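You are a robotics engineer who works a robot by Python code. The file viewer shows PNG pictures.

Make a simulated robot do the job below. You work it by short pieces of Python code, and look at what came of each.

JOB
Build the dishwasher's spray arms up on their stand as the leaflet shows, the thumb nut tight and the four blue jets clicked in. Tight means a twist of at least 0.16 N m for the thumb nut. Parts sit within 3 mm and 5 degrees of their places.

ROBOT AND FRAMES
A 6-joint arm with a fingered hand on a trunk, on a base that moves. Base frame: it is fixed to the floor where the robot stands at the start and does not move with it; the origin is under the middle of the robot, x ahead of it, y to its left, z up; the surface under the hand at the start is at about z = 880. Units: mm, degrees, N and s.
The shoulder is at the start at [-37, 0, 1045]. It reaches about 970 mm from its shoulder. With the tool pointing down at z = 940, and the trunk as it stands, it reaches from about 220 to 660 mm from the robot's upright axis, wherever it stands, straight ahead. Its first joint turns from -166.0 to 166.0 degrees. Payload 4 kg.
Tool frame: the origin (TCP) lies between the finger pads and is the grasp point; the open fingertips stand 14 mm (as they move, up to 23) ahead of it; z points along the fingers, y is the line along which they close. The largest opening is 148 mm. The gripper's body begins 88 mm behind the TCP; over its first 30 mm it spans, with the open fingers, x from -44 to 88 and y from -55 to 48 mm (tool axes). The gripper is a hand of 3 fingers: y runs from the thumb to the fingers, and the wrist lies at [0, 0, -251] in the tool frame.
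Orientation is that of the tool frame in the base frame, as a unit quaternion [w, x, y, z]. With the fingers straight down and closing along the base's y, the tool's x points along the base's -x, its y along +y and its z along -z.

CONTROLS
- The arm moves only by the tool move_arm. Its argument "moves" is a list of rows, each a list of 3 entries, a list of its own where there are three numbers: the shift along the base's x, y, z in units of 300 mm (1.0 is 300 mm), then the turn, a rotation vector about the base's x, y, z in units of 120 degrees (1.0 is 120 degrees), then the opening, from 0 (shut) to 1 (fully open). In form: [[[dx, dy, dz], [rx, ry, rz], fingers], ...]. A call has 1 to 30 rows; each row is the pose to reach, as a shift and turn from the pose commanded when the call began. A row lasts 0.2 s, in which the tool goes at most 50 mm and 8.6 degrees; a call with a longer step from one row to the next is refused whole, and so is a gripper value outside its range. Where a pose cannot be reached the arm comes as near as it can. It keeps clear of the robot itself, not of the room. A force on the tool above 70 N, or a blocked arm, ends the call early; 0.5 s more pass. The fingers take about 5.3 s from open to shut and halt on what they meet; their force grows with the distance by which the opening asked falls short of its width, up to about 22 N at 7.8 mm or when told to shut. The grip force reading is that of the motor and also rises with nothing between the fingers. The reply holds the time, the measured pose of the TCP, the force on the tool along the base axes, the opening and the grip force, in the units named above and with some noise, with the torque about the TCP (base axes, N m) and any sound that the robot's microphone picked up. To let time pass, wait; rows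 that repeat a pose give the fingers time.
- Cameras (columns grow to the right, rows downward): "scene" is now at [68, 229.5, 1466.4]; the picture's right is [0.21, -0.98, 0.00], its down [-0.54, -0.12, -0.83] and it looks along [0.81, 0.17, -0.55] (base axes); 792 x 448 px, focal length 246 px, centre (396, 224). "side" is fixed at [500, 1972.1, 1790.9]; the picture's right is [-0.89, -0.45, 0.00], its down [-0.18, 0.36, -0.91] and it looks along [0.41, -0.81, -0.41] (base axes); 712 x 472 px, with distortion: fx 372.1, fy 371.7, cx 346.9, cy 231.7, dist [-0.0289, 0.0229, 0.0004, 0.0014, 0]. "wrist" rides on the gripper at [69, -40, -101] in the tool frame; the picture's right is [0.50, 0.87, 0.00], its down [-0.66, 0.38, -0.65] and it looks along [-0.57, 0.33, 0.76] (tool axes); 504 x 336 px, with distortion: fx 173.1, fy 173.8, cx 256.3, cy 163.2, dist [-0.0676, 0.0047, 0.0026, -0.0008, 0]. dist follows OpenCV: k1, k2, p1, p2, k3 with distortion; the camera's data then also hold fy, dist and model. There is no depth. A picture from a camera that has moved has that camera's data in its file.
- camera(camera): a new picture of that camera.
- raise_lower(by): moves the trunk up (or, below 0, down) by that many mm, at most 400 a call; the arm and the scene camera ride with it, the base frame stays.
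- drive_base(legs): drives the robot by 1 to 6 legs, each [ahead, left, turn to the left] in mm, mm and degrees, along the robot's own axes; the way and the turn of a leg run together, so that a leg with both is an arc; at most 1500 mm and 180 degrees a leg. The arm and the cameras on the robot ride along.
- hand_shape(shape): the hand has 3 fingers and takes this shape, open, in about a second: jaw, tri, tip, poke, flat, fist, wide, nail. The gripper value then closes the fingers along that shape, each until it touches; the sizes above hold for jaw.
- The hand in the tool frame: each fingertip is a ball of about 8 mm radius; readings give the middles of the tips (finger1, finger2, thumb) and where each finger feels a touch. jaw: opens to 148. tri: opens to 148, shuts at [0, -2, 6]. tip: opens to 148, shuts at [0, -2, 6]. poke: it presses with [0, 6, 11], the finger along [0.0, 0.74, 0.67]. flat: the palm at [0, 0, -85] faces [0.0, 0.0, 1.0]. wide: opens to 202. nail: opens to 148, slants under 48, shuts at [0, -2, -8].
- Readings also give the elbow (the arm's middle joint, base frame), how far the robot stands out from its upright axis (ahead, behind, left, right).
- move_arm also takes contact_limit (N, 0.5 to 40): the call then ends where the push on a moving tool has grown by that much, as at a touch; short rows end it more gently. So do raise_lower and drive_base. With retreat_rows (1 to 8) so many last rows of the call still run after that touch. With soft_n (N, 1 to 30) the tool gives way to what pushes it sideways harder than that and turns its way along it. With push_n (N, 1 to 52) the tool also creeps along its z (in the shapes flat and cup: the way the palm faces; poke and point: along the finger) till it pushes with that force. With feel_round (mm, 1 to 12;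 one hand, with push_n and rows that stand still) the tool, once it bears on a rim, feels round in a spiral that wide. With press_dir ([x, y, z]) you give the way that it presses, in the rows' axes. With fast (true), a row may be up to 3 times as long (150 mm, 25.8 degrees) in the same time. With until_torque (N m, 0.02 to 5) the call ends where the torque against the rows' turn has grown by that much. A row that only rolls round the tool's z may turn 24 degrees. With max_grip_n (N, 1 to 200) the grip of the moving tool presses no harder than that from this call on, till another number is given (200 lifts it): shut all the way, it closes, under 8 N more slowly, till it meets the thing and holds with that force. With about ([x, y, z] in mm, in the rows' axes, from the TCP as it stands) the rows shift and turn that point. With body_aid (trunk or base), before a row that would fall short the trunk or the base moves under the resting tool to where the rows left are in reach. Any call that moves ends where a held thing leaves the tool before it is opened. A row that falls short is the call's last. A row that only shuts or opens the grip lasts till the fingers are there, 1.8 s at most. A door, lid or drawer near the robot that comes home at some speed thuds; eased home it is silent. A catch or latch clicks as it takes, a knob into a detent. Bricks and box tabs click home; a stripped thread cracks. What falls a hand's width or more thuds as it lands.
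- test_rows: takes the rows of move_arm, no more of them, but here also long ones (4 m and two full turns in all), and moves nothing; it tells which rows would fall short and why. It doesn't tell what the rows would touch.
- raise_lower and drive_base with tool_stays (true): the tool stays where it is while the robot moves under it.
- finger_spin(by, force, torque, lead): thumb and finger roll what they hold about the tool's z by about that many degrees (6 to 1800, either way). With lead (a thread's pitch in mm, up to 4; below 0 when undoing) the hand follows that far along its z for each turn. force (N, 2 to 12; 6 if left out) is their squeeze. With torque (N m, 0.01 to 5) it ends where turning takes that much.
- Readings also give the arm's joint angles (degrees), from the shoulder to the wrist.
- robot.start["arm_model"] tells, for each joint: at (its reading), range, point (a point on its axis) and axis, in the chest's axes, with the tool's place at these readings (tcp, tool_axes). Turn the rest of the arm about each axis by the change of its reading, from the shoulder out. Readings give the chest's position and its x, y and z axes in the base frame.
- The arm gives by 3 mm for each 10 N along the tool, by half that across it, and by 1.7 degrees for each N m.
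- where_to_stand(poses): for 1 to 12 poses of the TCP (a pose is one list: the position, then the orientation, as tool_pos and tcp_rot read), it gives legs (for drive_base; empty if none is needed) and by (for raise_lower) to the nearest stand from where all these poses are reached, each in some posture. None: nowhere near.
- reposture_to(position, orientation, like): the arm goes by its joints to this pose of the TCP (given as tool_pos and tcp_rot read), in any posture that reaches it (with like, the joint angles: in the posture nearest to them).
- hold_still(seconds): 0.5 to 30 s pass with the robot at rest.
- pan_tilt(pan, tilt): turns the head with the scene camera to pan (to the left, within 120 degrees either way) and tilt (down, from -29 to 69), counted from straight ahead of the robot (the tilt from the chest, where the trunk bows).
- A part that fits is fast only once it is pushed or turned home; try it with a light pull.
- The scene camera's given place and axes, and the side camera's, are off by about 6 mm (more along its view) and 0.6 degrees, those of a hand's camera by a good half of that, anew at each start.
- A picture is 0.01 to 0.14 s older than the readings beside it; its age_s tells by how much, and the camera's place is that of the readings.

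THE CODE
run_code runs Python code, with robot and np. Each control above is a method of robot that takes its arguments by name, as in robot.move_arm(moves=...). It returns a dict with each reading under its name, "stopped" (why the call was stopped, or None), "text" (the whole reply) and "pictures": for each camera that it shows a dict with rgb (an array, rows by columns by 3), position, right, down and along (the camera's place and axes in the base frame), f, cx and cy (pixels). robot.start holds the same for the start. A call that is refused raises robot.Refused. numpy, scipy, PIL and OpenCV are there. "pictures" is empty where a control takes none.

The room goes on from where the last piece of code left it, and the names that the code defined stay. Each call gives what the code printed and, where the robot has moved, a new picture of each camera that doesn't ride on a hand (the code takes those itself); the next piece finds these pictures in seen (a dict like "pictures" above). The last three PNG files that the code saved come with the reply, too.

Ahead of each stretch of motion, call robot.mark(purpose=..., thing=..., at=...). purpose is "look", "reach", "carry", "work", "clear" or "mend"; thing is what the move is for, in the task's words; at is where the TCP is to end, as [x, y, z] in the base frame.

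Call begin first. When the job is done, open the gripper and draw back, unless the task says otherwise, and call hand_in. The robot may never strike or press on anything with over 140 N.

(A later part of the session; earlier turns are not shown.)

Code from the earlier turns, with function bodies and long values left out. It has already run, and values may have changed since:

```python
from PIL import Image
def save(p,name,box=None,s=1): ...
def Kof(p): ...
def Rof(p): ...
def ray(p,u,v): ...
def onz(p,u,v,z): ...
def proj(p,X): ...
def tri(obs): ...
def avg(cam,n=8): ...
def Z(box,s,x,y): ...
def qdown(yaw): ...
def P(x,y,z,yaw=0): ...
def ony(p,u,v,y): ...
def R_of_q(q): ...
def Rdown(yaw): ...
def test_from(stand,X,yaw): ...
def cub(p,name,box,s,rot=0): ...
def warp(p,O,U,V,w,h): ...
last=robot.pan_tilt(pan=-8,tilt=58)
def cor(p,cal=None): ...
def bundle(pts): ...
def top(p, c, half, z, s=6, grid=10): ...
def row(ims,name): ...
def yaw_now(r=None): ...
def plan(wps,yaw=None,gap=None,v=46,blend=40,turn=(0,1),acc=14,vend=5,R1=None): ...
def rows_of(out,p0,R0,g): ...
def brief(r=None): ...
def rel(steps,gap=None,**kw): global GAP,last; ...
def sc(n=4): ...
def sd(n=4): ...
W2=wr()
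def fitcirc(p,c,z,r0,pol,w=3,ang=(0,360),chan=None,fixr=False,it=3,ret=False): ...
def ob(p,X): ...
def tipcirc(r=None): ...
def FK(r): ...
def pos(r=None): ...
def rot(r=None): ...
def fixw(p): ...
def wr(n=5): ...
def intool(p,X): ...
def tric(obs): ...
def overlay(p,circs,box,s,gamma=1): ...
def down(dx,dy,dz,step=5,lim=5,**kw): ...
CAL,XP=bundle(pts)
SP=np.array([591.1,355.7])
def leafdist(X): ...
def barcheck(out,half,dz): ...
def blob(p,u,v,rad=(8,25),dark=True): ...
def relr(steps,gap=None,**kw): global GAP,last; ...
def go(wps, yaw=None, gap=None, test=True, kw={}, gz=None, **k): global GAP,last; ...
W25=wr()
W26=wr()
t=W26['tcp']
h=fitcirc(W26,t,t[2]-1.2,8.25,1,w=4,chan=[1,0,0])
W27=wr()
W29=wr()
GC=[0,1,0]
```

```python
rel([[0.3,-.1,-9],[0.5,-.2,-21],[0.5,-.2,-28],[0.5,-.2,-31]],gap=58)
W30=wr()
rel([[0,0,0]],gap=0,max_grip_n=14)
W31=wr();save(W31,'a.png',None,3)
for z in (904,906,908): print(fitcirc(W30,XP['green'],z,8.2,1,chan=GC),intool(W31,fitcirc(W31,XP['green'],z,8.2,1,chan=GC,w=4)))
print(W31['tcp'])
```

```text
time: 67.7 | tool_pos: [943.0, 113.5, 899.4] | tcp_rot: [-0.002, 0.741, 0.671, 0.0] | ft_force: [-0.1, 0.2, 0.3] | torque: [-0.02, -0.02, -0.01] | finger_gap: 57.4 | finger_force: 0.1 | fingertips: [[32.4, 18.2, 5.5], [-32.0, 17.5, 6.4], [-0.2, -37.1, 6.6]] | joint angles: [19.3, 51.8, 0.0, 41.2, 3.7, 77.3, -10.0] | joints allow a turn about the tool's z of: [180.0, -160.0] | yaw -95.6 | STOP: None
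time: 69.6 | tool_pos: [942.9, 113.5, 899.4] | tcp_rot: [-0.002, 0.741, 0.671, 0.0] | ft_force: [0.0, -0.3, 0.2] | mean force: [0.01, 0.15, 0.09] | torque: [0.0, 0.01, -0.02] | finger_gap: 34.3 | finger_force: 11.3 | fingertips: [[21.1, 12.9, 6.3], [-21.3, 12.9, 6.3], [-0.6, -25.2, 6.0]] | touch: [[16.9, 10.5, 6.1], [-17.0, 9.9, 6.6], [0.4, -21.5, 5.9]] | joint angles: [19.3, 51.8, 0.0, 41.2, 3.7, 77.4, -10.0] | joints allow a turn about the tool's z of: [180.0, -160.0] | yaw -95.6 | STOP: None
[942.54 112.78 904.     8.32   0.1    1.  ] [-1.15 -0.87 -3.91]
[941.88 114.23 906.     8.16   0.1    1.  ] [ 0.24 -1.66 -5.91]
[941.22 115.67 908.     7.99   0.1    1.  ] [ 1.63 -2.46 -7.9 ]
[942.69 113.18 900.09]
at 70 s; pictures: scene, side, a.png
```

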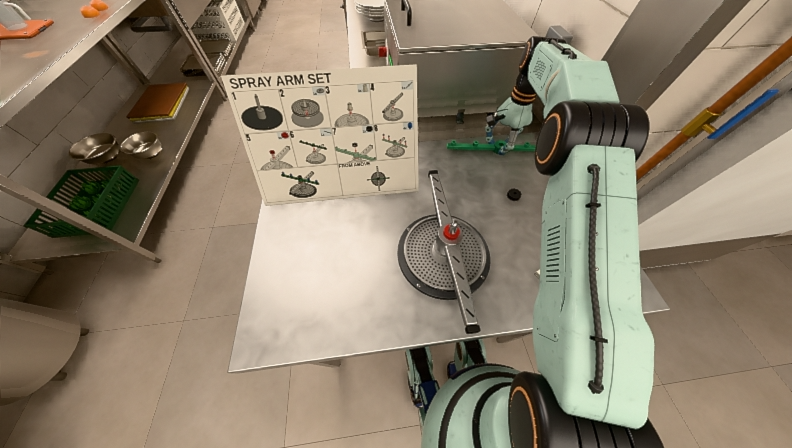

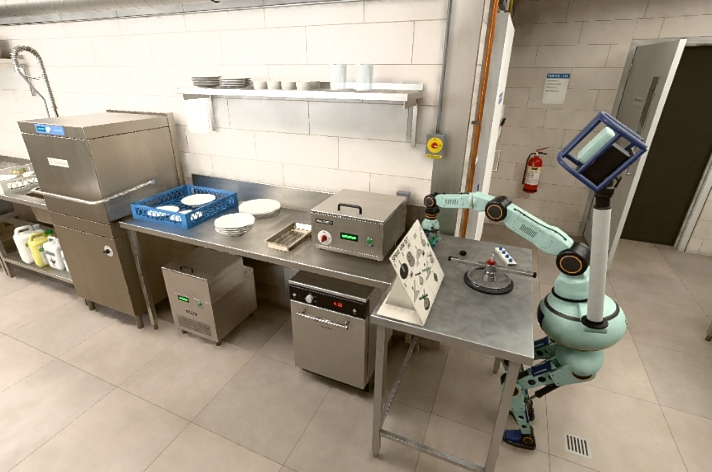

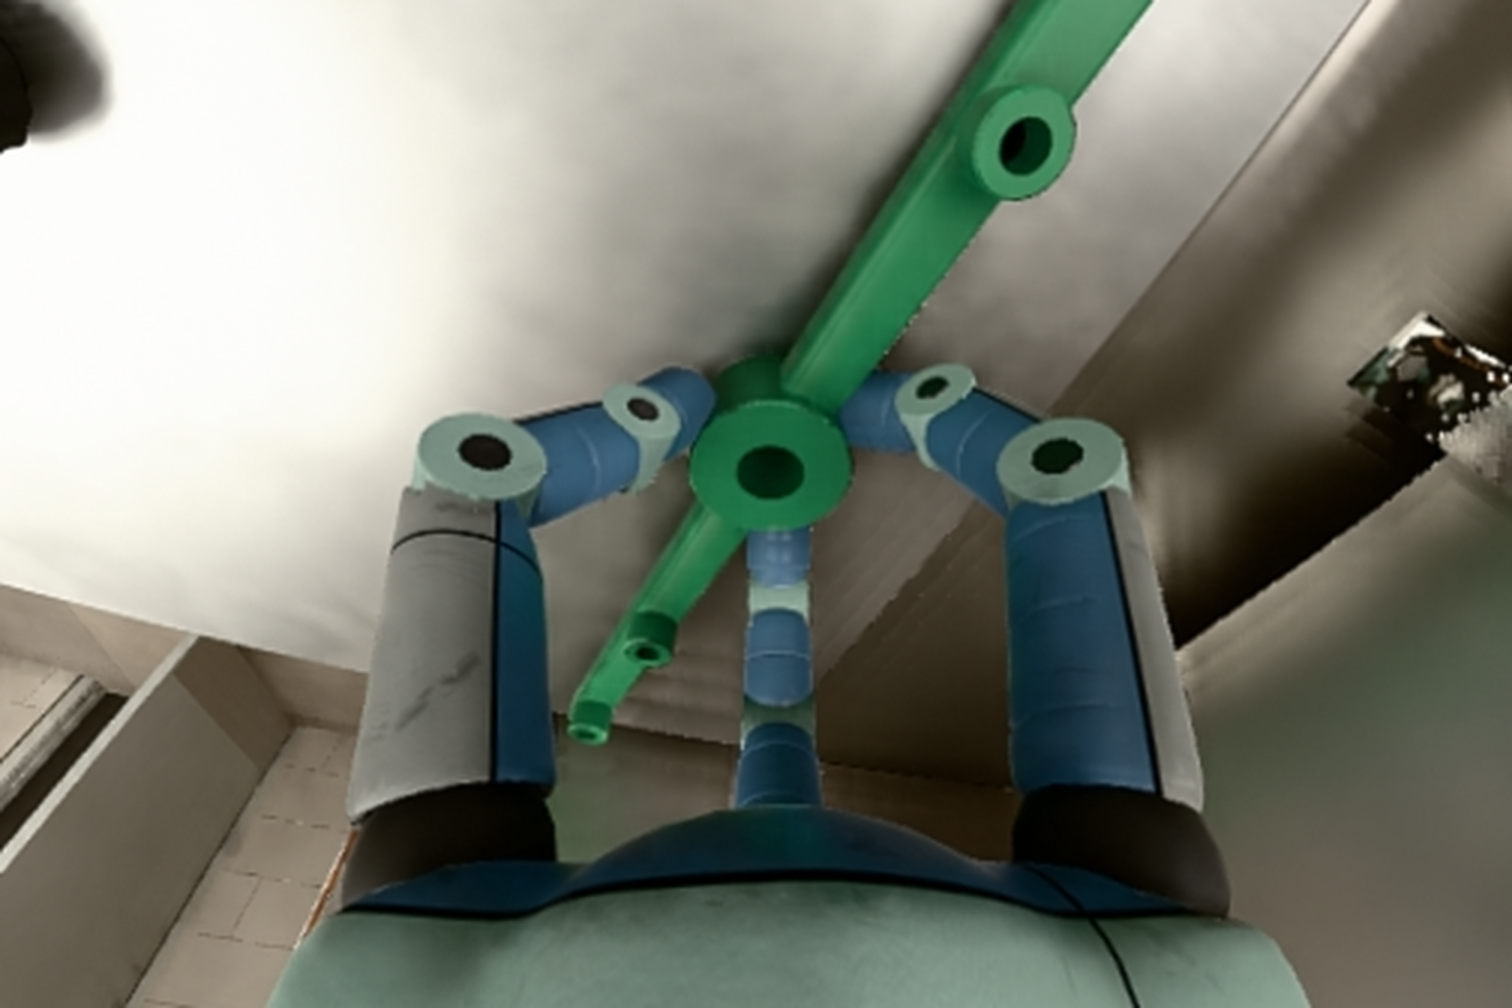

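```python
SP=np.array([591.15,355.6])
p0=pos();wp=[[p0[0]-2,p0[1],960],[750,170,1065],[592.7,355.7,1077],[592.7,355.7,1053]];k=dict(yaw=-86.8,blend=[28,80,15],turn=(0.2,0.9),v=42,acc=12)
m=barcheck(plan(wp,**k),165,12)
if m[0]>10 and m[1]>45 and m[2]>120:
    robot.mark(purpose='carry',thing='green spray arm',at=[593,356,1011])
    go(wp,**k)
    W32=wr();t=W32['tcp'];print(t,np.degrees((rot()*Rdown(-86.8).inv()).as_rotvec()))
    ims=[]
    for p in (W30,W31,W32):
        t=p['tcp'];h=fitcirc(p,t,t[2]+5.5,8.2,1,w=4,chan=GC);print(h,intool(p,h))
        c=t+rot(p['r']).apply([80,-1.5,-10.5]);s_=fitcirc(p,c,c[2],4,1,w=2.5,chan=GC);print('   ',intool(p,s_),s_[3:])
        c=t+rot(p['r']).apply([-80,-1.5,-10.5]);s_=fitcirc(p,c,c[2],4,1,w=2.5,chan=GC);print('   ',intool(p,s_),s_[3:])
        ims.append(overlay(p,[h[:4],(*h[:3],20),(*h[:2],h[2]-24,20)]+([(*SP,993,15.9),(*SP,981,26)] if p is W32 else []),(215,85,300,185),6,.7))
    row(ims,'b.png');save(W32,'a.png',None,3)
```

```text
rows 17 spindle,leaflet,shoulder [ 13.75  88.21 325.26] xmax 958.4445254992683
time: 73.4 | tool_pos: [594.1, 354.8, 1054.2] | tcp_rot: [0.002, 0.688, 0.726, -0.001] | ft_force: [0.2, 1.2, -1.2] | torque: [-0.01, 0.05, 0.01] | finger_gap: 34.0 | finger_force: 14.1 | fingertips: [[21.8, 12.0, 4.6], [-20.4, 11.0, 5.8], [-0.6, -25.2, 6.0]] | touch: [[16.1, 9.1, 6.6], [-16.4, 10.4, 6.1], [0.2, -20.7, 5.7]] | joint angles: [-10.4, -15.7, 0.0, 121.6, -2.3, 63.9, 12.5] | joints allow a turn about the tool's z of: [160.0, -180.0] | yaw -87.0 | STOP: None
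[ 592.79  355.92 1053.72] [-0.2  -0.05 -0.23]
[942.   113.97 905.64   8.19   0.05   1.  ] [ 0.71 -1.12 -5.5 ]
    [ 80.52  -1.3  -10.5 ] [4.07 0.   1.  ]
    [-81.69  -0.19 -10.51] [3.85 0.09 1.  ]
[941.21 113.25 905.59   8.2    0.06   1.  ] [-0.05 -1.5  -5.5 ]
    [ 80.01  -1.58 -10.5 ] [4.1 0.  1. ]
    [-81.96  -0.82 -10.51] [3.77 0.1  1.  ]
[ 590.96  355.62 1059.22    8.2     0.06    1.  ] [-0.22 -1.84 -5.5 ]
    [ 79.95  -1.14 -10.5 ] [4.16 0.01 1.  ]
    [-81.16  -2.11 -10.5 ] [3.81 0.09 1.  ]
at 73 s; pictures: scene, side, b.png, a.png
```

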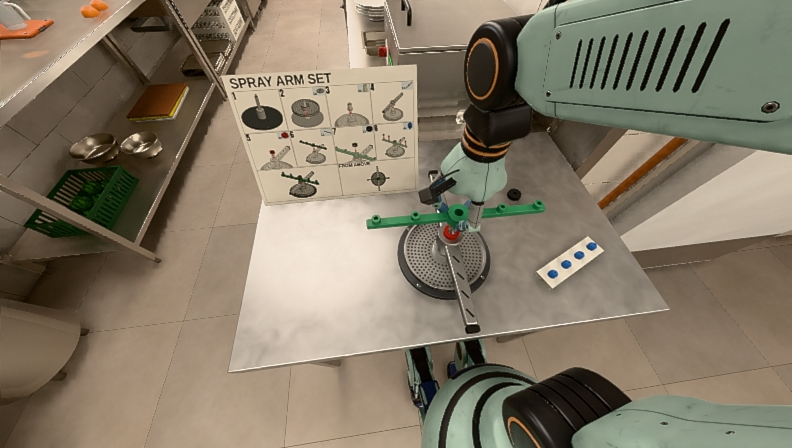

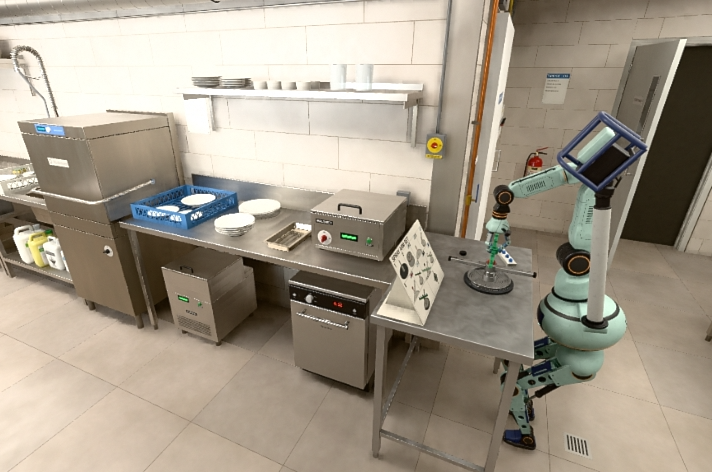

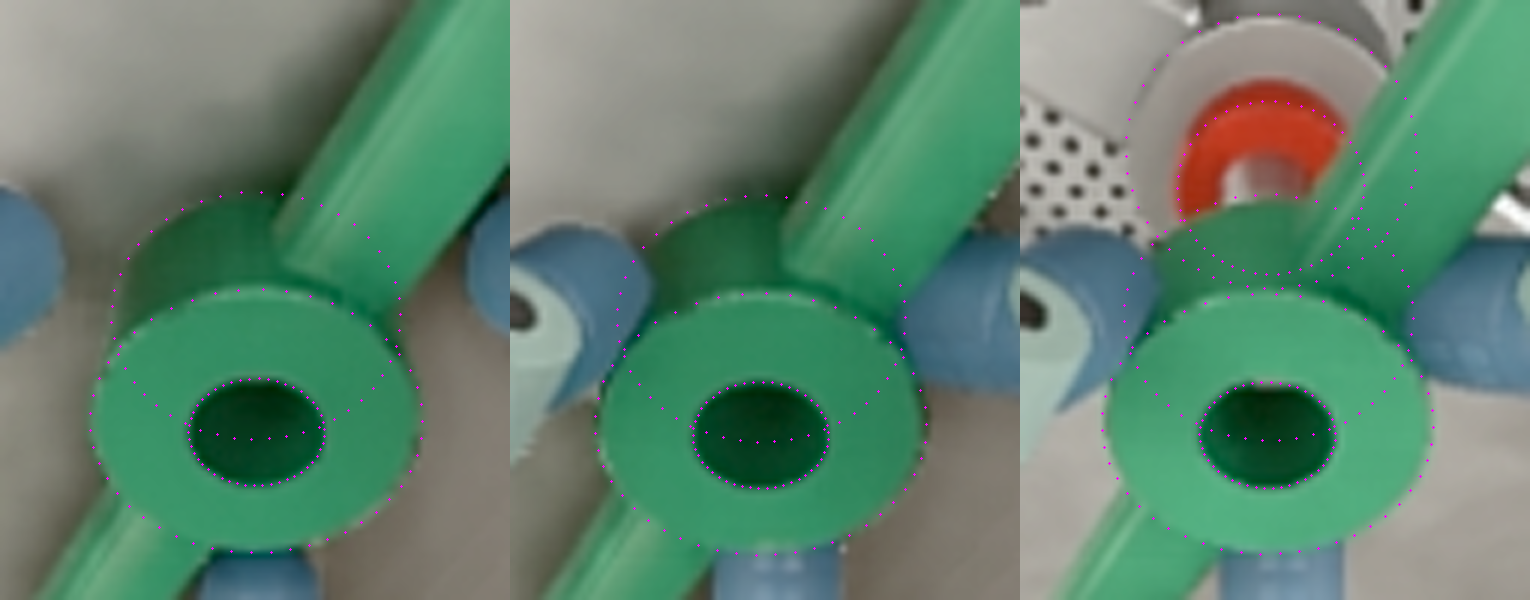

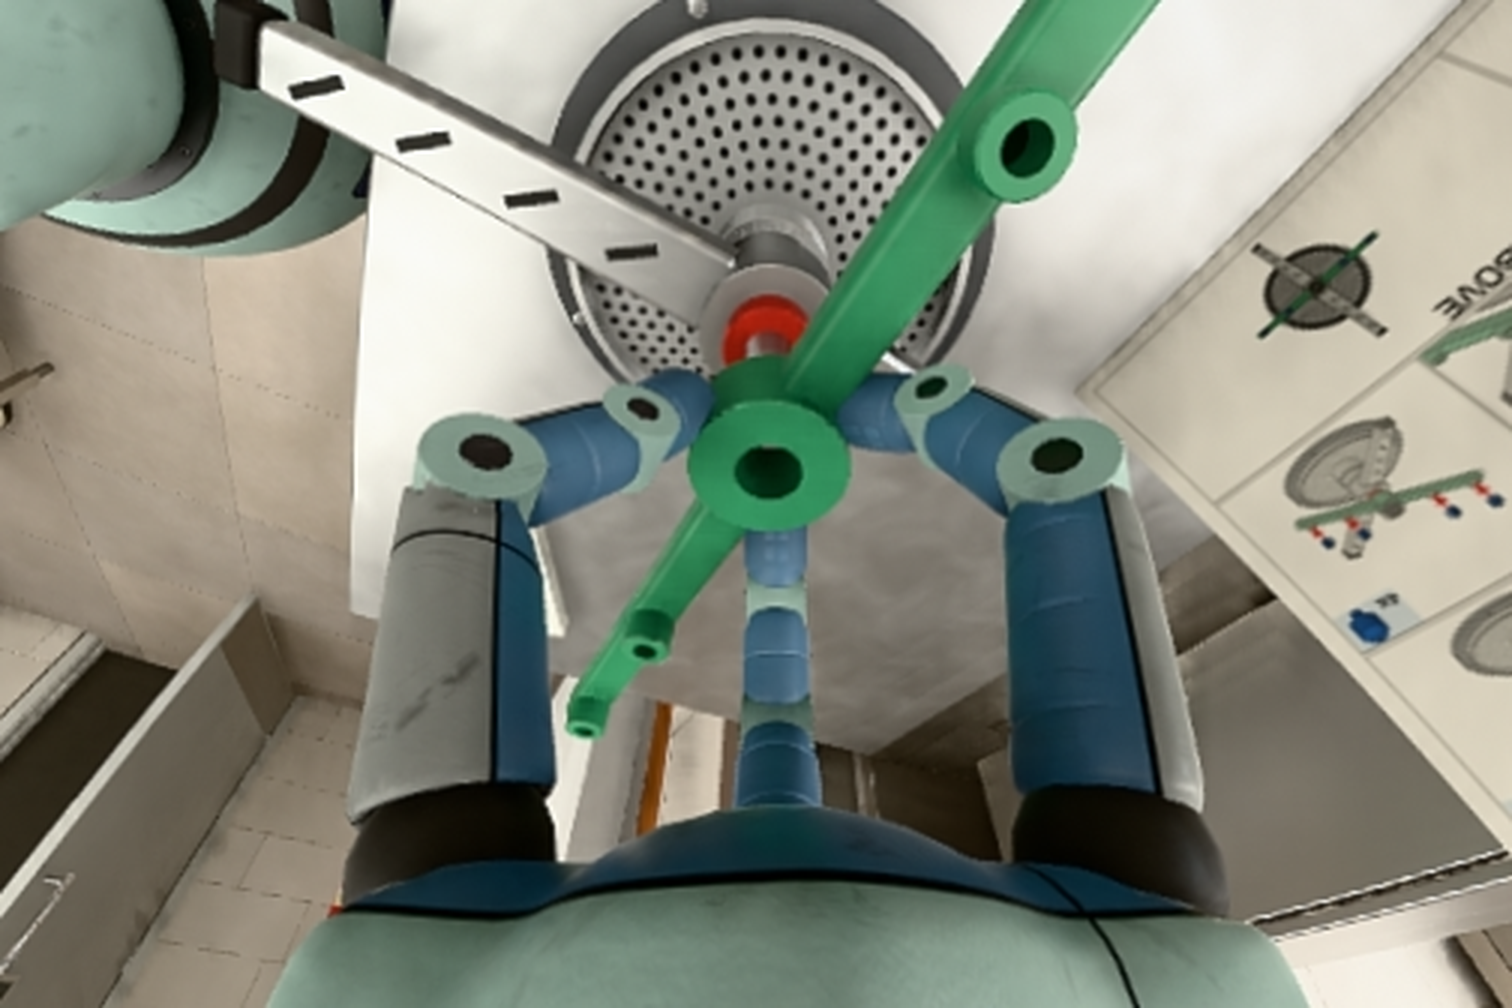

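```python
down(0.0,-0.1,-45,lim=5,step=4.5)
W33=wr();save(W33,'a.png',None,3);print(pos())
```

```text
time: 76.2 | tool_pos: [592.6, 356.3, 1009.4] | tcp_rot: [0.001, 0.688, 0.726, 0.0] | ft_force: [-0.4, -0.1, 0.8] | torque: [-0.02, 0.06, 0.01] | finger_gap: 34.9 | finger_force: 14.3 | fingertips: [[19.7, 12.4, 5.0], [-22.3, 12.8, 6.2], [-0.6, -25.2, 6.0]] | touch: [[17.3, 8.2, 5.3], [-17.5, 8.9, 5.8], [-0.4, -21.2, 6.4]] | joint angles: [-10.0, -12.9, 0.0, 126.3, -2.3, 56.3, 12.5] | joints allow a turn about the tool's z of: [160.0, -180.0] | stopped in row 10: the force on the tool changed by as much as was asked; the commanded pose now lies on the row's line, as far along as the tool got | yaw -87.2 | STOP: stopped in row 10: the force on the tool changed by as much as was asked; the commanded pose now lies on the row's line, as far along as the tool got
[ 593.02  355.82 1011.13]
at 76 s; pictures: scene, side, a.png
```

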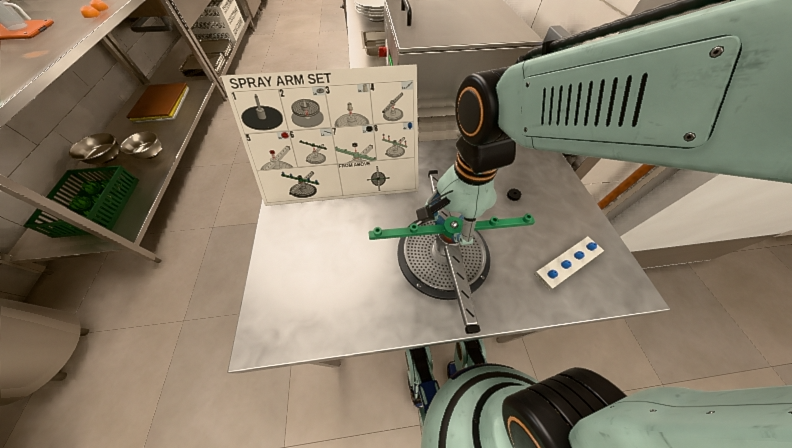

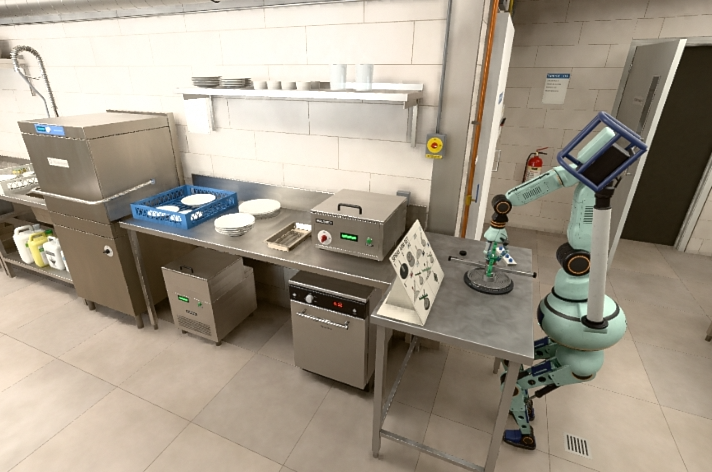

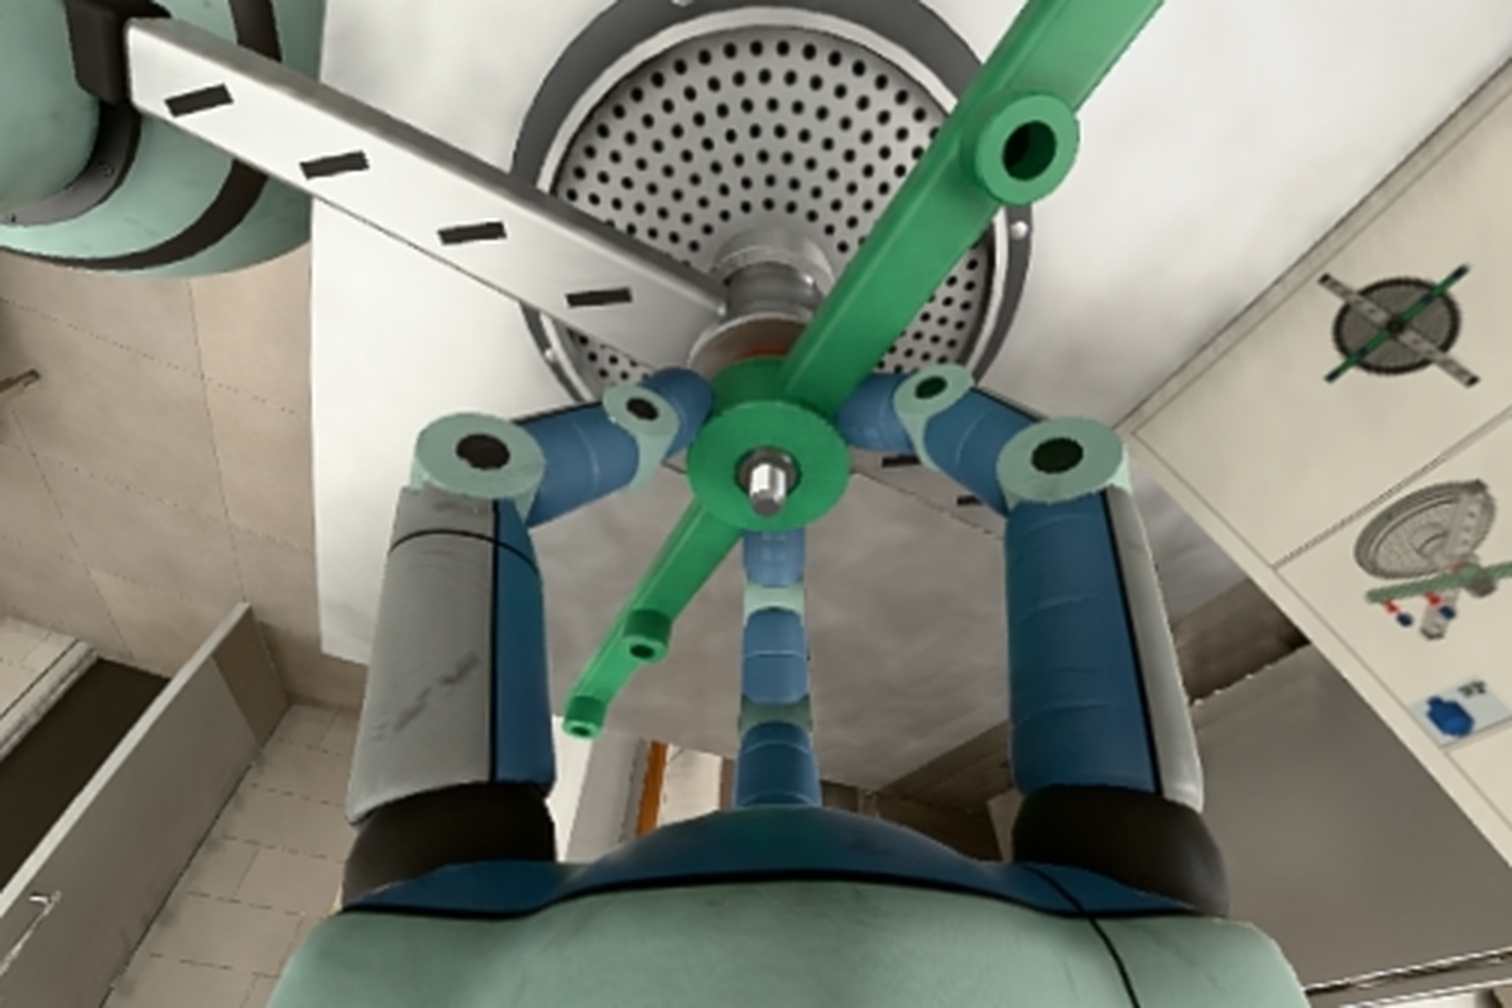

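```python
robot.mark(purpose='clear',thing='green spray arm',at=[593,356,1060])
rel([[0,0,0]],gap=56)
W34=wr()
robot.mark(purpose='reach',thing='thumb nut',at=[751,130,899])
go([[593,355.8,1085],[725,185,1020],[751,130.3,970],[751,130.3,928]],yaw=0,gap=52,blend=[25,60,22],turn=(0.14,0.97),gz=1060)
W35=wr();save(W35,'a.png',None,3);print(W35['tcp'])
for z in (898,900,902): print(fitcirc(W35,XP['nut'],z,4,1,w=2),fitcirc(W35,XP['nut'],z,18,1,ang=(-50,110)))
row([overlay(W25,[(*XP['nut'],18),(*XP['nut'][:2],881.5,18)],(265,170,325,235),9,.6),overlay(W35,[(*XP['nut'],18),(*XP['nut'][:2],881.5,18)],(228,95,288,160),9,.6)],'b.png')
```

```text
time: 77.4 | tool_pos: [592.6, 356.3, 1009.2] | tcp_rot: [0.001, 0.688, 0.726, 0.0] | ft_force: [0.0, -0.1, -0.3] | mean force: [0.02, 0.06, 0.44] | torque: [0.01, 0.0, 0.0] | finger_gap: 55.6 | finger_force: 0.1 | fingertips: [[31.0, 18.3, 5.5], [-30.8, 18.1, 5.7], [-0.6, -34.9, 6.8]] | joint angles: [-10.0, -12.9, 0.0, 126.4, -2.3, 56.2, 12.5] | joints allow a turn about the tool's z of: [160.0, -180.0] | yaw -87.2 | STOP: None
time: 80.9 | tool_pos: [751.4, 130.1, 927.2] | tcp_rot: [0.001, -0.004, 1.0, 0.001] | ft_force: [0.6, 0.0, -0.6] | torque: [0.0, -0.02, -0.02] | finger_gap: 52.5 | finger_force: 0.0 | fingertips: [[29.2, 16.9, 4.9], [-28.6, 17.5, 5.6], [-0.1, -34.1, 6.1]] | joint angles: [23.3, 18.0, 0.0, 100.2, 5.2, 52.4, -112.3] | joints allow a turn about the tool's z of: [280.0, -60.0] | yaw 0.4 | STOP: None
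[751.5  130.3  927.76]
[752.07 130.79 898.     4.24   0.09   1.  ] [751.22 130.01 898.    17.84   0.24   1.  ]
[751.05 130.17 900.     4.18   0.1    1.  ] [750.18 129.39 900.    17.6    0.25   1.  ]
[750.02 129.54 902.     4.11   0.1    1.  ] [749.16 128.78 902.    17.32   0.23   1.  ]
at 81 s; pictures: scene, side, a.png, b.png
```

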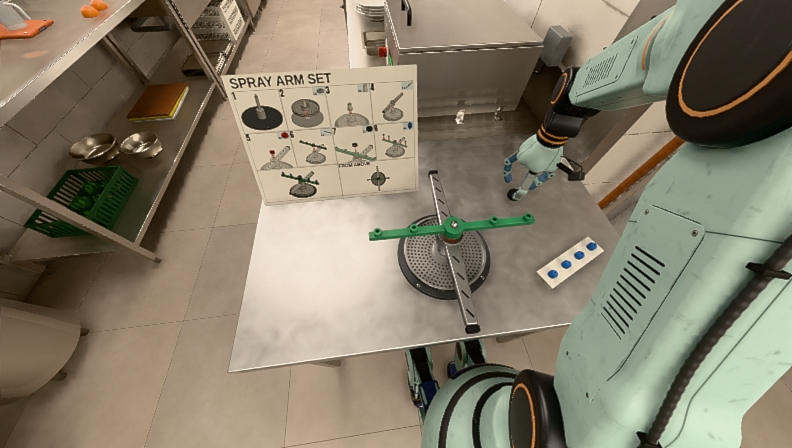

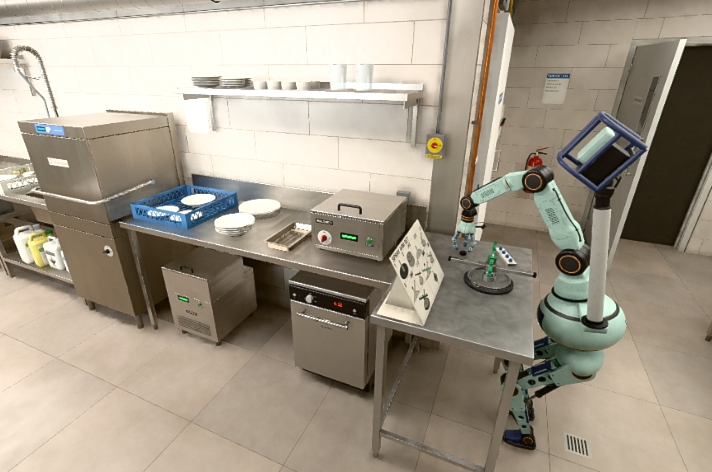

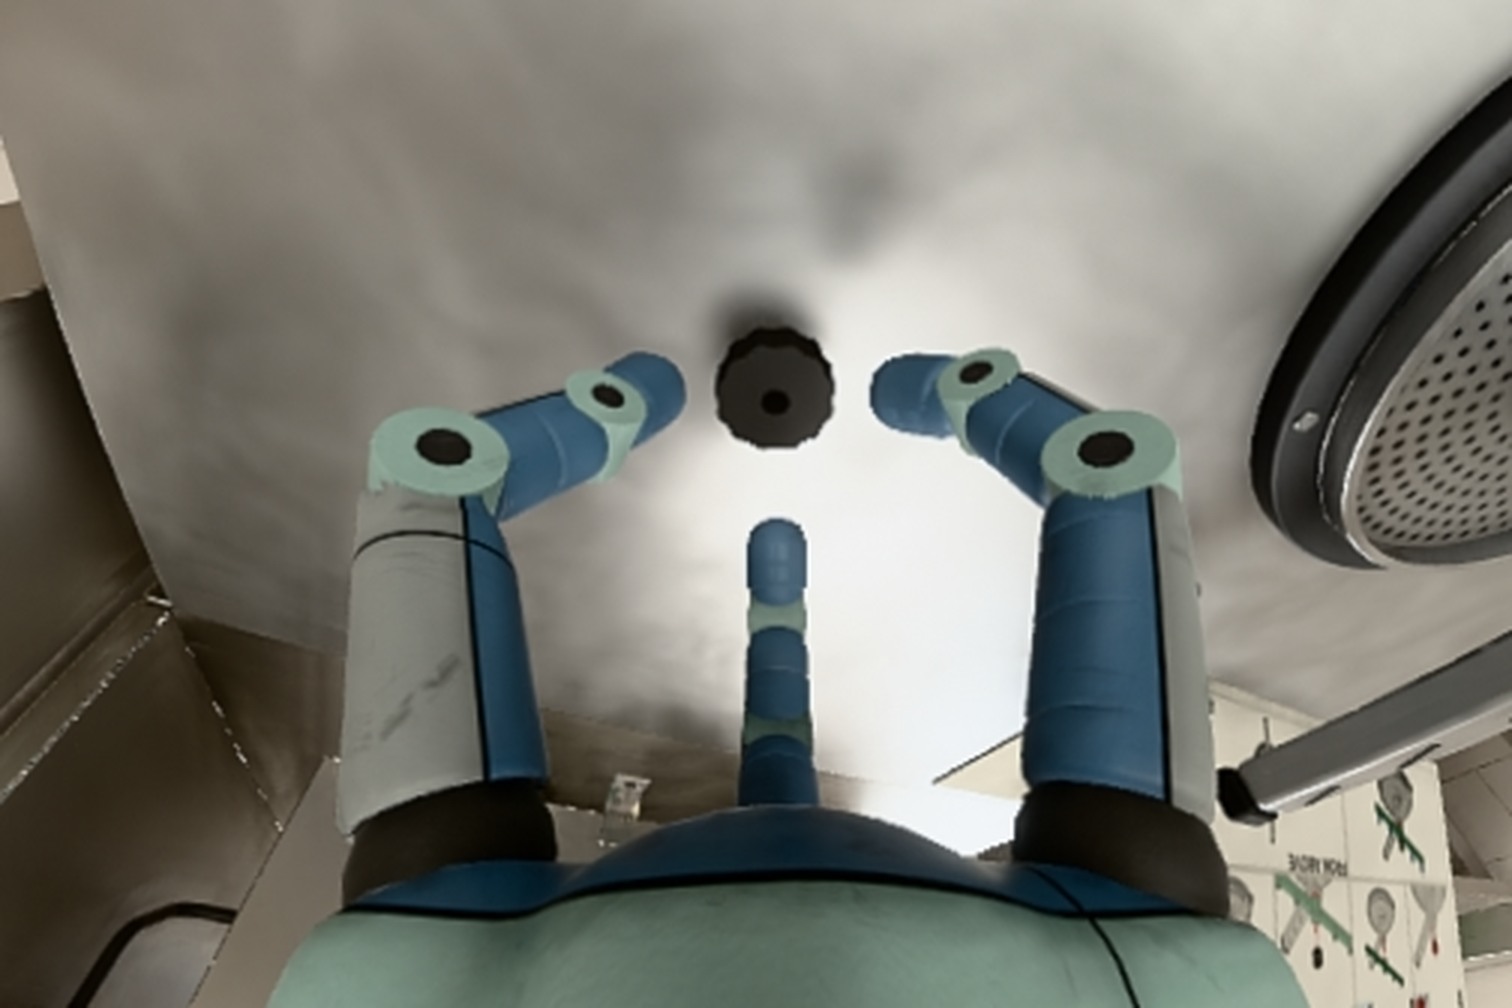

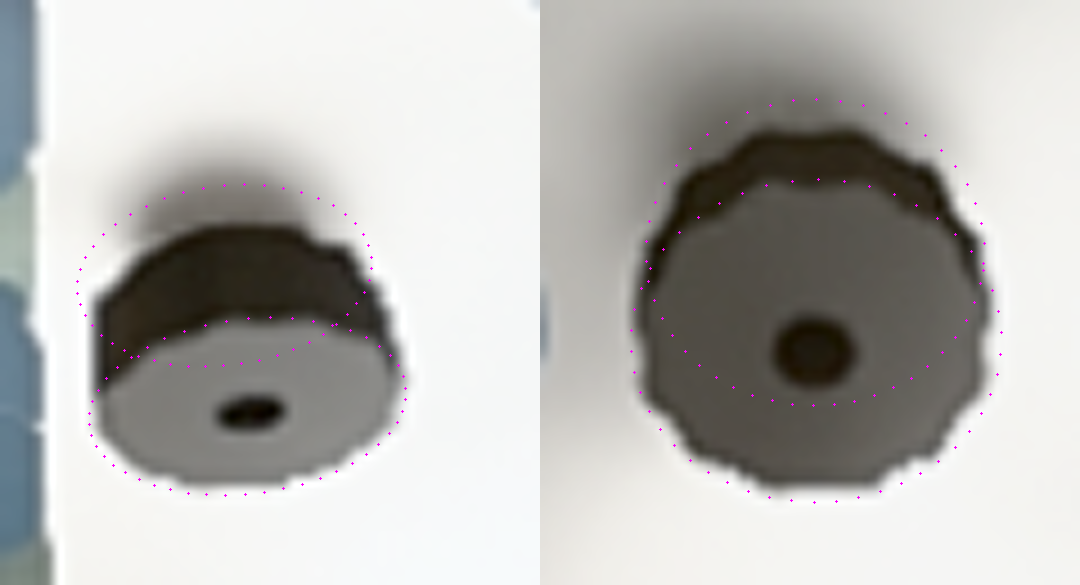

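```python
rel([[-.3,0,-9],[-.4,0,-19],[-.4,0,-25],[-.4,0,-28]],gap=46)
W36=wr()
rel([[0,0,0]],gap=0,max_grip_n=10)
W37=wr();cub(W37,'a.png',(190,100,320,220),8)
for z in (898,900): print(fitcirc(W36,XP['nut'],z,4.2,1,w=2),intool(W37,fitcirc(W37,XP['nut'],z,4.2,1,w=2.5)))
print(W37['tcp'])
cub(W2,'b.png',(0,230,110,320),9,180)
```

```text
time: 82.1 | tool_pos: [750.6, 130.9, 899.1] | tcp_rot: [0.0, -0.001, 1.0, 0.001] | ft_force: [-0.5, 0.7, 0.1] | torque: [-0.03, -0.02, -0.02] | finger_gap: 46.4 | finger_force: 0.2 | fingertips: [[26.6, 15.6, 6.2], [-25.7, 16.2, 5.7], [-0.4, -30.9, 5.0]] | joint angles: [23.1, 20.2, 0.0, 101.8, 5.5, 48.5, -112.4] | joints allow a turn about the tool's z of: [280.0, -60.0] | yaw 0.2 | STOP: None
time: 83.4 | tool_pos: [750.5, 130.9, 899.2] | tcp_rot: [0.0, -0.001, 1.0, 0.001] | ft_force: [0.6, 0.6, -0.6] | mean force: [-0.05, -0.12, 0.17] | torque: [0.0, -0.03, -0.01] | finger_gap: 32.5 | finger_force: 7.3 | fingertips: [[19.7, 10.9, 5.1], [-20.5, 12.3, 4.9], [-0.5, -24.1, 5.7]] | touch: [[13.5, 9.1, 5.2], [-15.0, 8.2, 5.0], [0.0, -17.4, 5.5]] | joint angles: [23.1, 20.2, 0.0, 101.8, 5.5, 48.5, -112.4] | joints allow a turn about the tool's z of: [280.0, -60.0] | yaw 0.2 | STOP: None
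[752.31 131.24 898.     4.3    0.02   1.  ] [-1.83  0.36  2.17]
[750.99 130.46 900.     4.21   0.02   1.  ] [-0.49 -0.42  0.16]
[751.07 130.48 900.16]
at 83 s; pictures: scene, side, a.png, b.png
```

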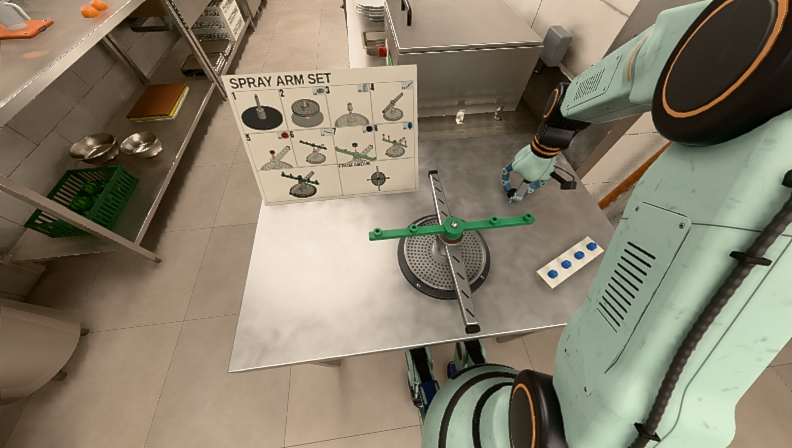

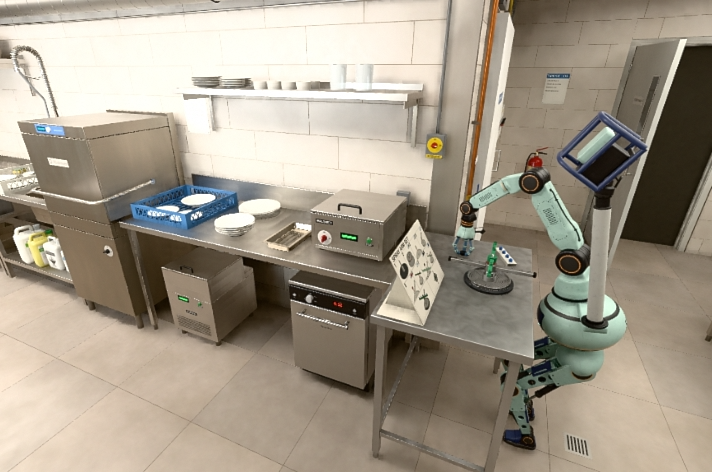

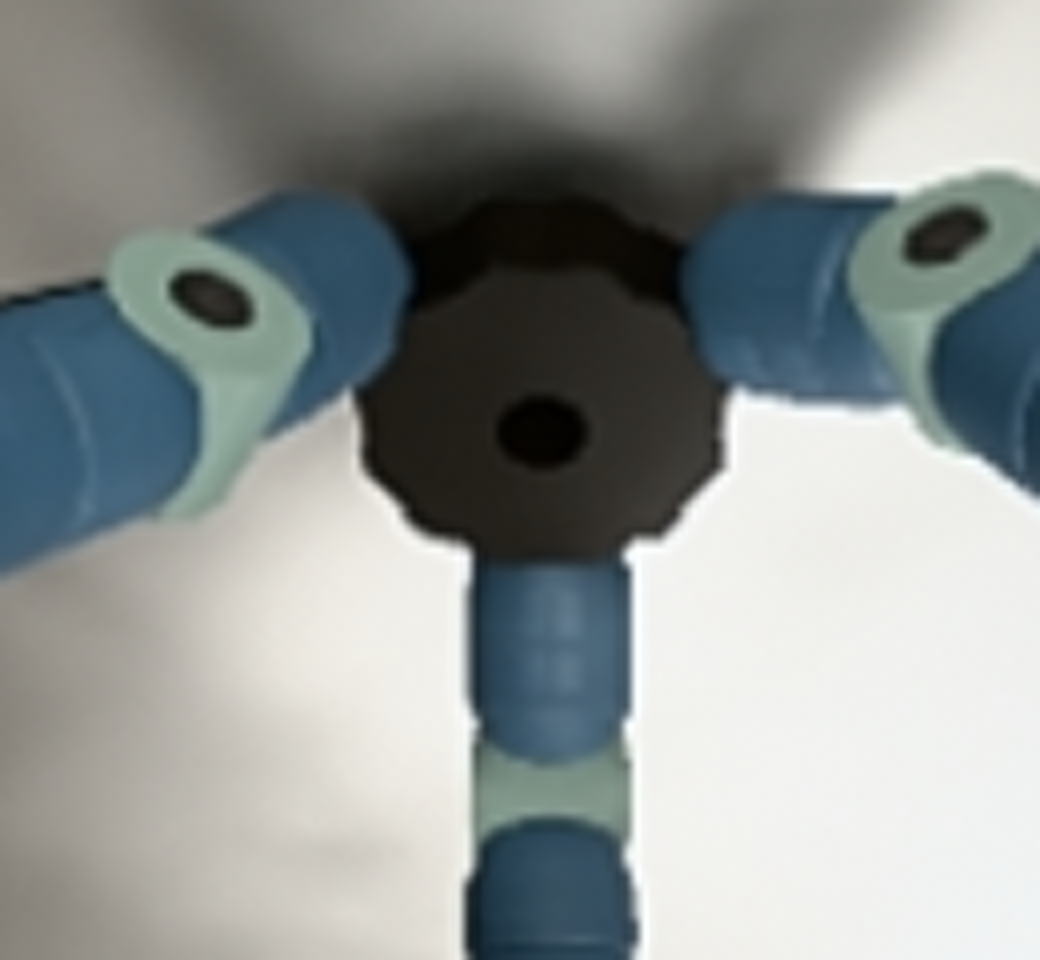

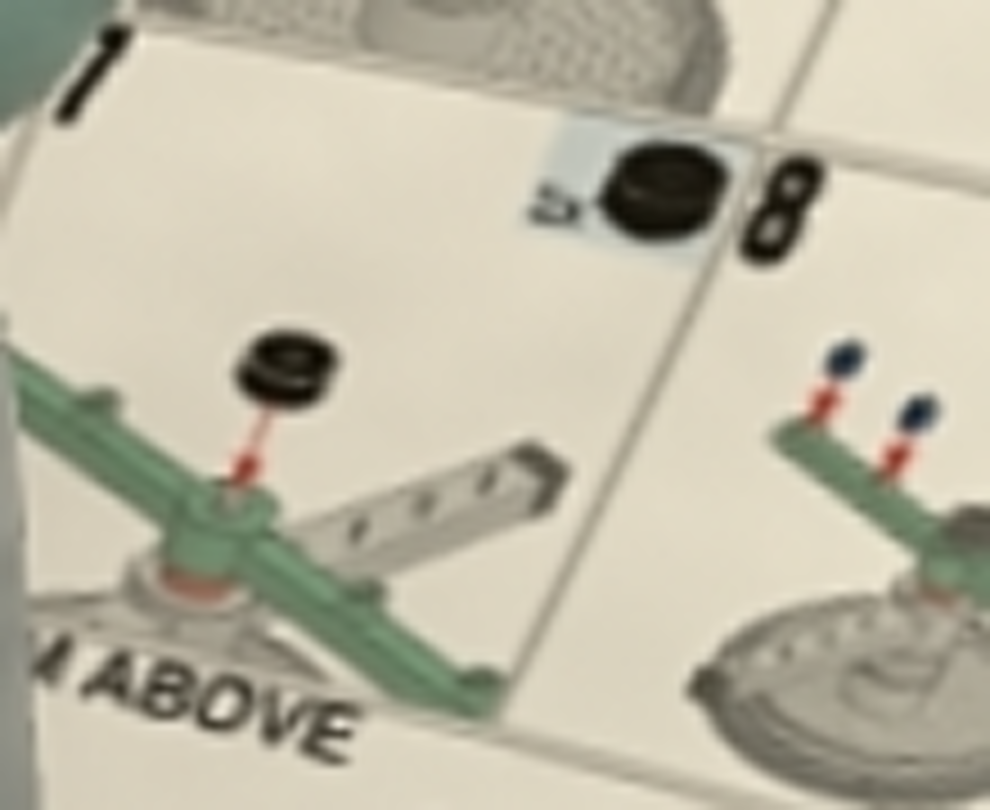

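```python
robot.mark(purpose='carry',thing='thumb nut',at=[591,356,1046])
off=Rdown(88).apply([-.45,-.45,0]);c=SP-off[:2]
go([[751,130.5,990],[660,260,1076],[*c,1076],[*c,1053]],yaw=88,blend=[40,60,15],turn=(0.06,0.95),acc=12)
W38=wr();t=W38['tcp'];print(t,np.degrees((rot()*Rdown(88).inv()).as_rotvec()))
h=fitcirc(W38,t,t[2],4.2,1,w=2.5);print(h,intool(W38,h))
print(fitcirc(W34,SP,1016.6,19.6,-1,chan=[-1,1,0],ang=[(-70,30),(-170,-115)]))
row([overlay(W38,[h[:4],(*h[:3],17.5),(*h[:2],h[2]-12,17.5),(*SP,1016.6,19.6),(*SP,992.6,19.6),(*SP,981,26)],(215,85,300,185),9,.7),overlay(W38,[],(215,85,300,185),9,.7)],'a.png')
```

```text
time: 86.7 | tool_pos: [589.1, 355.0, 1052.6] | tcp_rot: [0.0, -0.695, 0.719, -0.001] | ft_force: [0.2, -0.7, -0.2] | torque: [-0.03, 0.0, 0.01] | finger_gap: 33.3 | finger_force: 9.9 | fingertips: [[19.2, 11.2, 4.8], [-20.5, 11.2, 4.8], [0.3, -22.5, 4.9]] | touch: [[14.2, 8.4, 4.8], [-16.1, 8.0, 5.3], [-0.7, -18.2, 5.2]] | joint angles: [-10.4, -16.0, 0.0, 122.1, -2.2, 63.7, -162.6] | joints allow a turn about the tool's z of: [330.0, -10.0] | yaw 88.0 | STOP: None
[ 590.14  355.72 1052.6 ] [-0.11 -0.02  0.03]
[ 590.32  356.51 1052.6     4.25    0.09    1.  ] [-0.79 -0.15 -0.  ]
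[ 590.44  355.9  1016.6    19.55    0.09    1.  ]
at 87 s; pictures: scene, side, a.png
```

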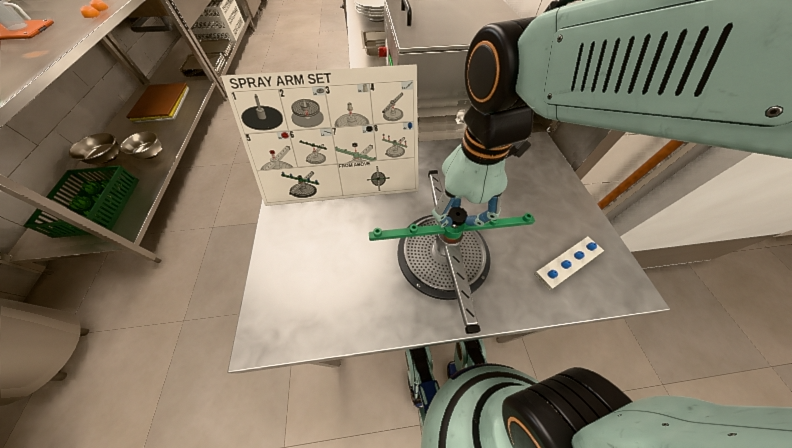

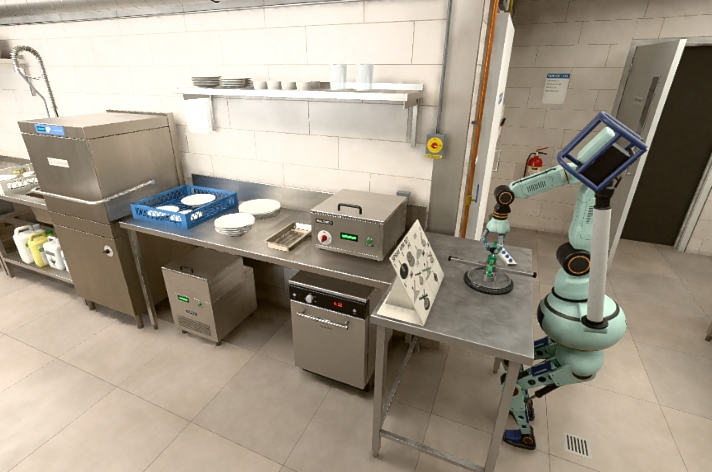

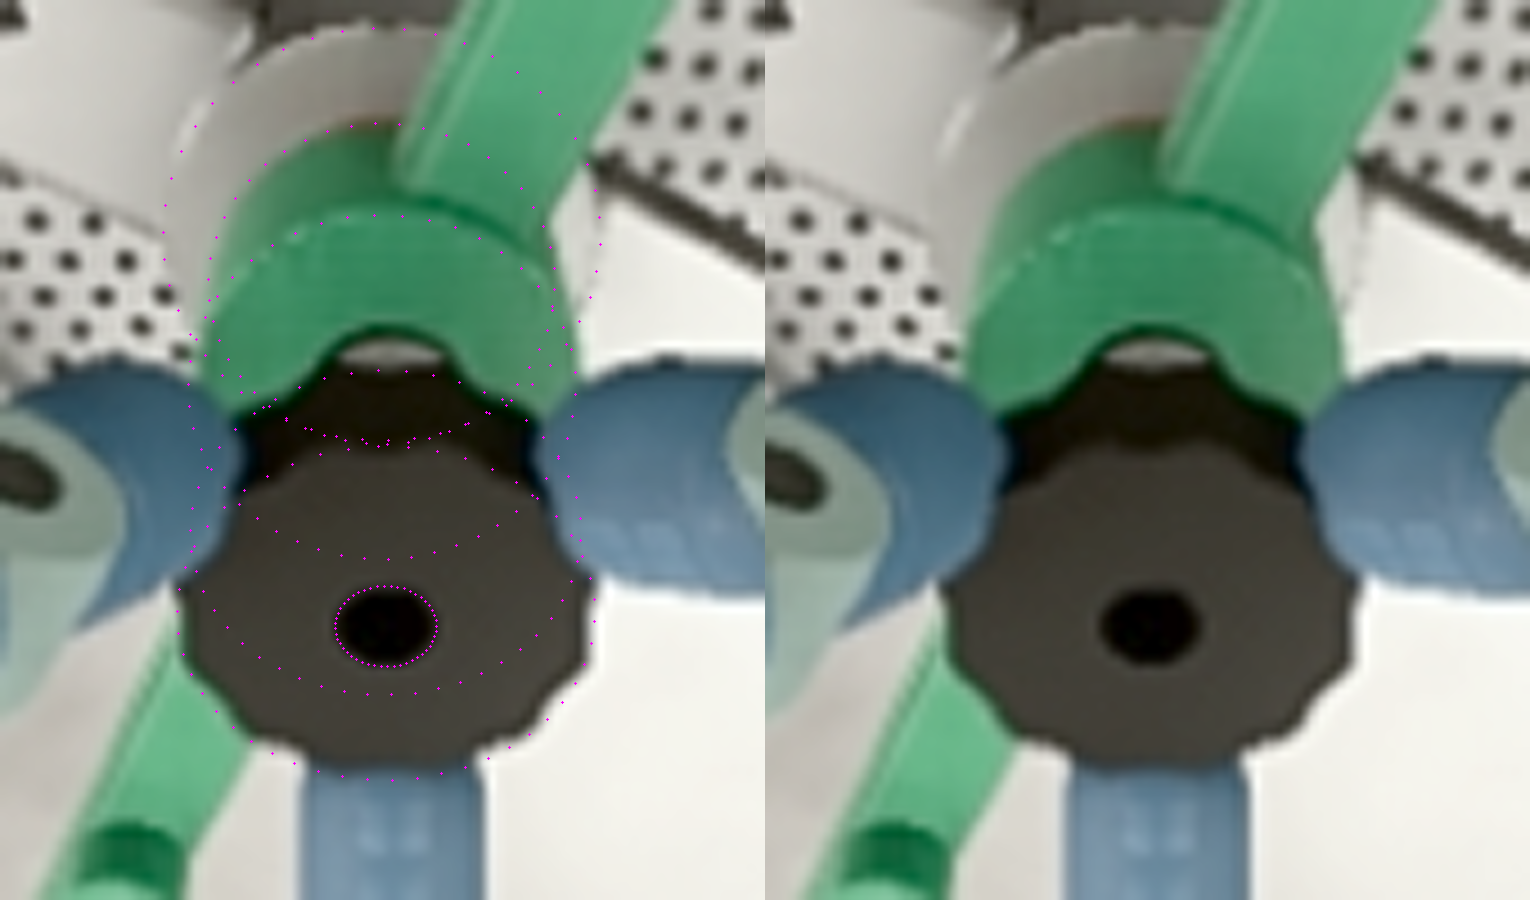

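```python
down(0.45,-0.8,-14,lim=3,step=2)
W39=wr();t=W39['tcp'];print(t)
h=fitcirc(W39,t,t[2],4.2,1,w=2.5);print(h,intool(W39,h))
row([overlay(W39,[h[:4],(*h[:3],17.5),(*h[:2],h[2]-12,17.5),(*SP,1016.6,19.6),(*SP,992.6,19.6),(*SP,981,26)],(215,85,300,185),9,.7)],'a.png')
```

```text
time: 88.4 | tool_pos: [590.4, 354.2, 1039.5] | tcp_rot: [0.001, -0.694, 0.72, -0.001] | ft_force: [-1.1, 0.0, 1.9] | torque: [0.04, 0.01, -0.02] | finger_gap: 33.4 | finger_force: 9.9 | fingertips: [[19.2, 11.2, 4.8], [-19.2, 12.1, 5.2], [0.3, -22.5, 4.9]] | touch: [[13.8, 8.8, 5.2], [-16.1, 8.2, 5.2], [-1.2, -18.8, 5.9]] | joint angles: [-10.0, -15.2, 0.0, 123.7, -2.0, 61.2, -162.8] | joints allow a turn about the tool's z of: [330.0, -10.0] | yaw 87.8 | STOP: None
[ 590.49  355.06 1038.82]
[ 590.15  355.96 1038.82    4.21    0.09    1.  ] [-0.89  0.37  0.  ]
at 88 s; pictures: scene, side, a.png
```

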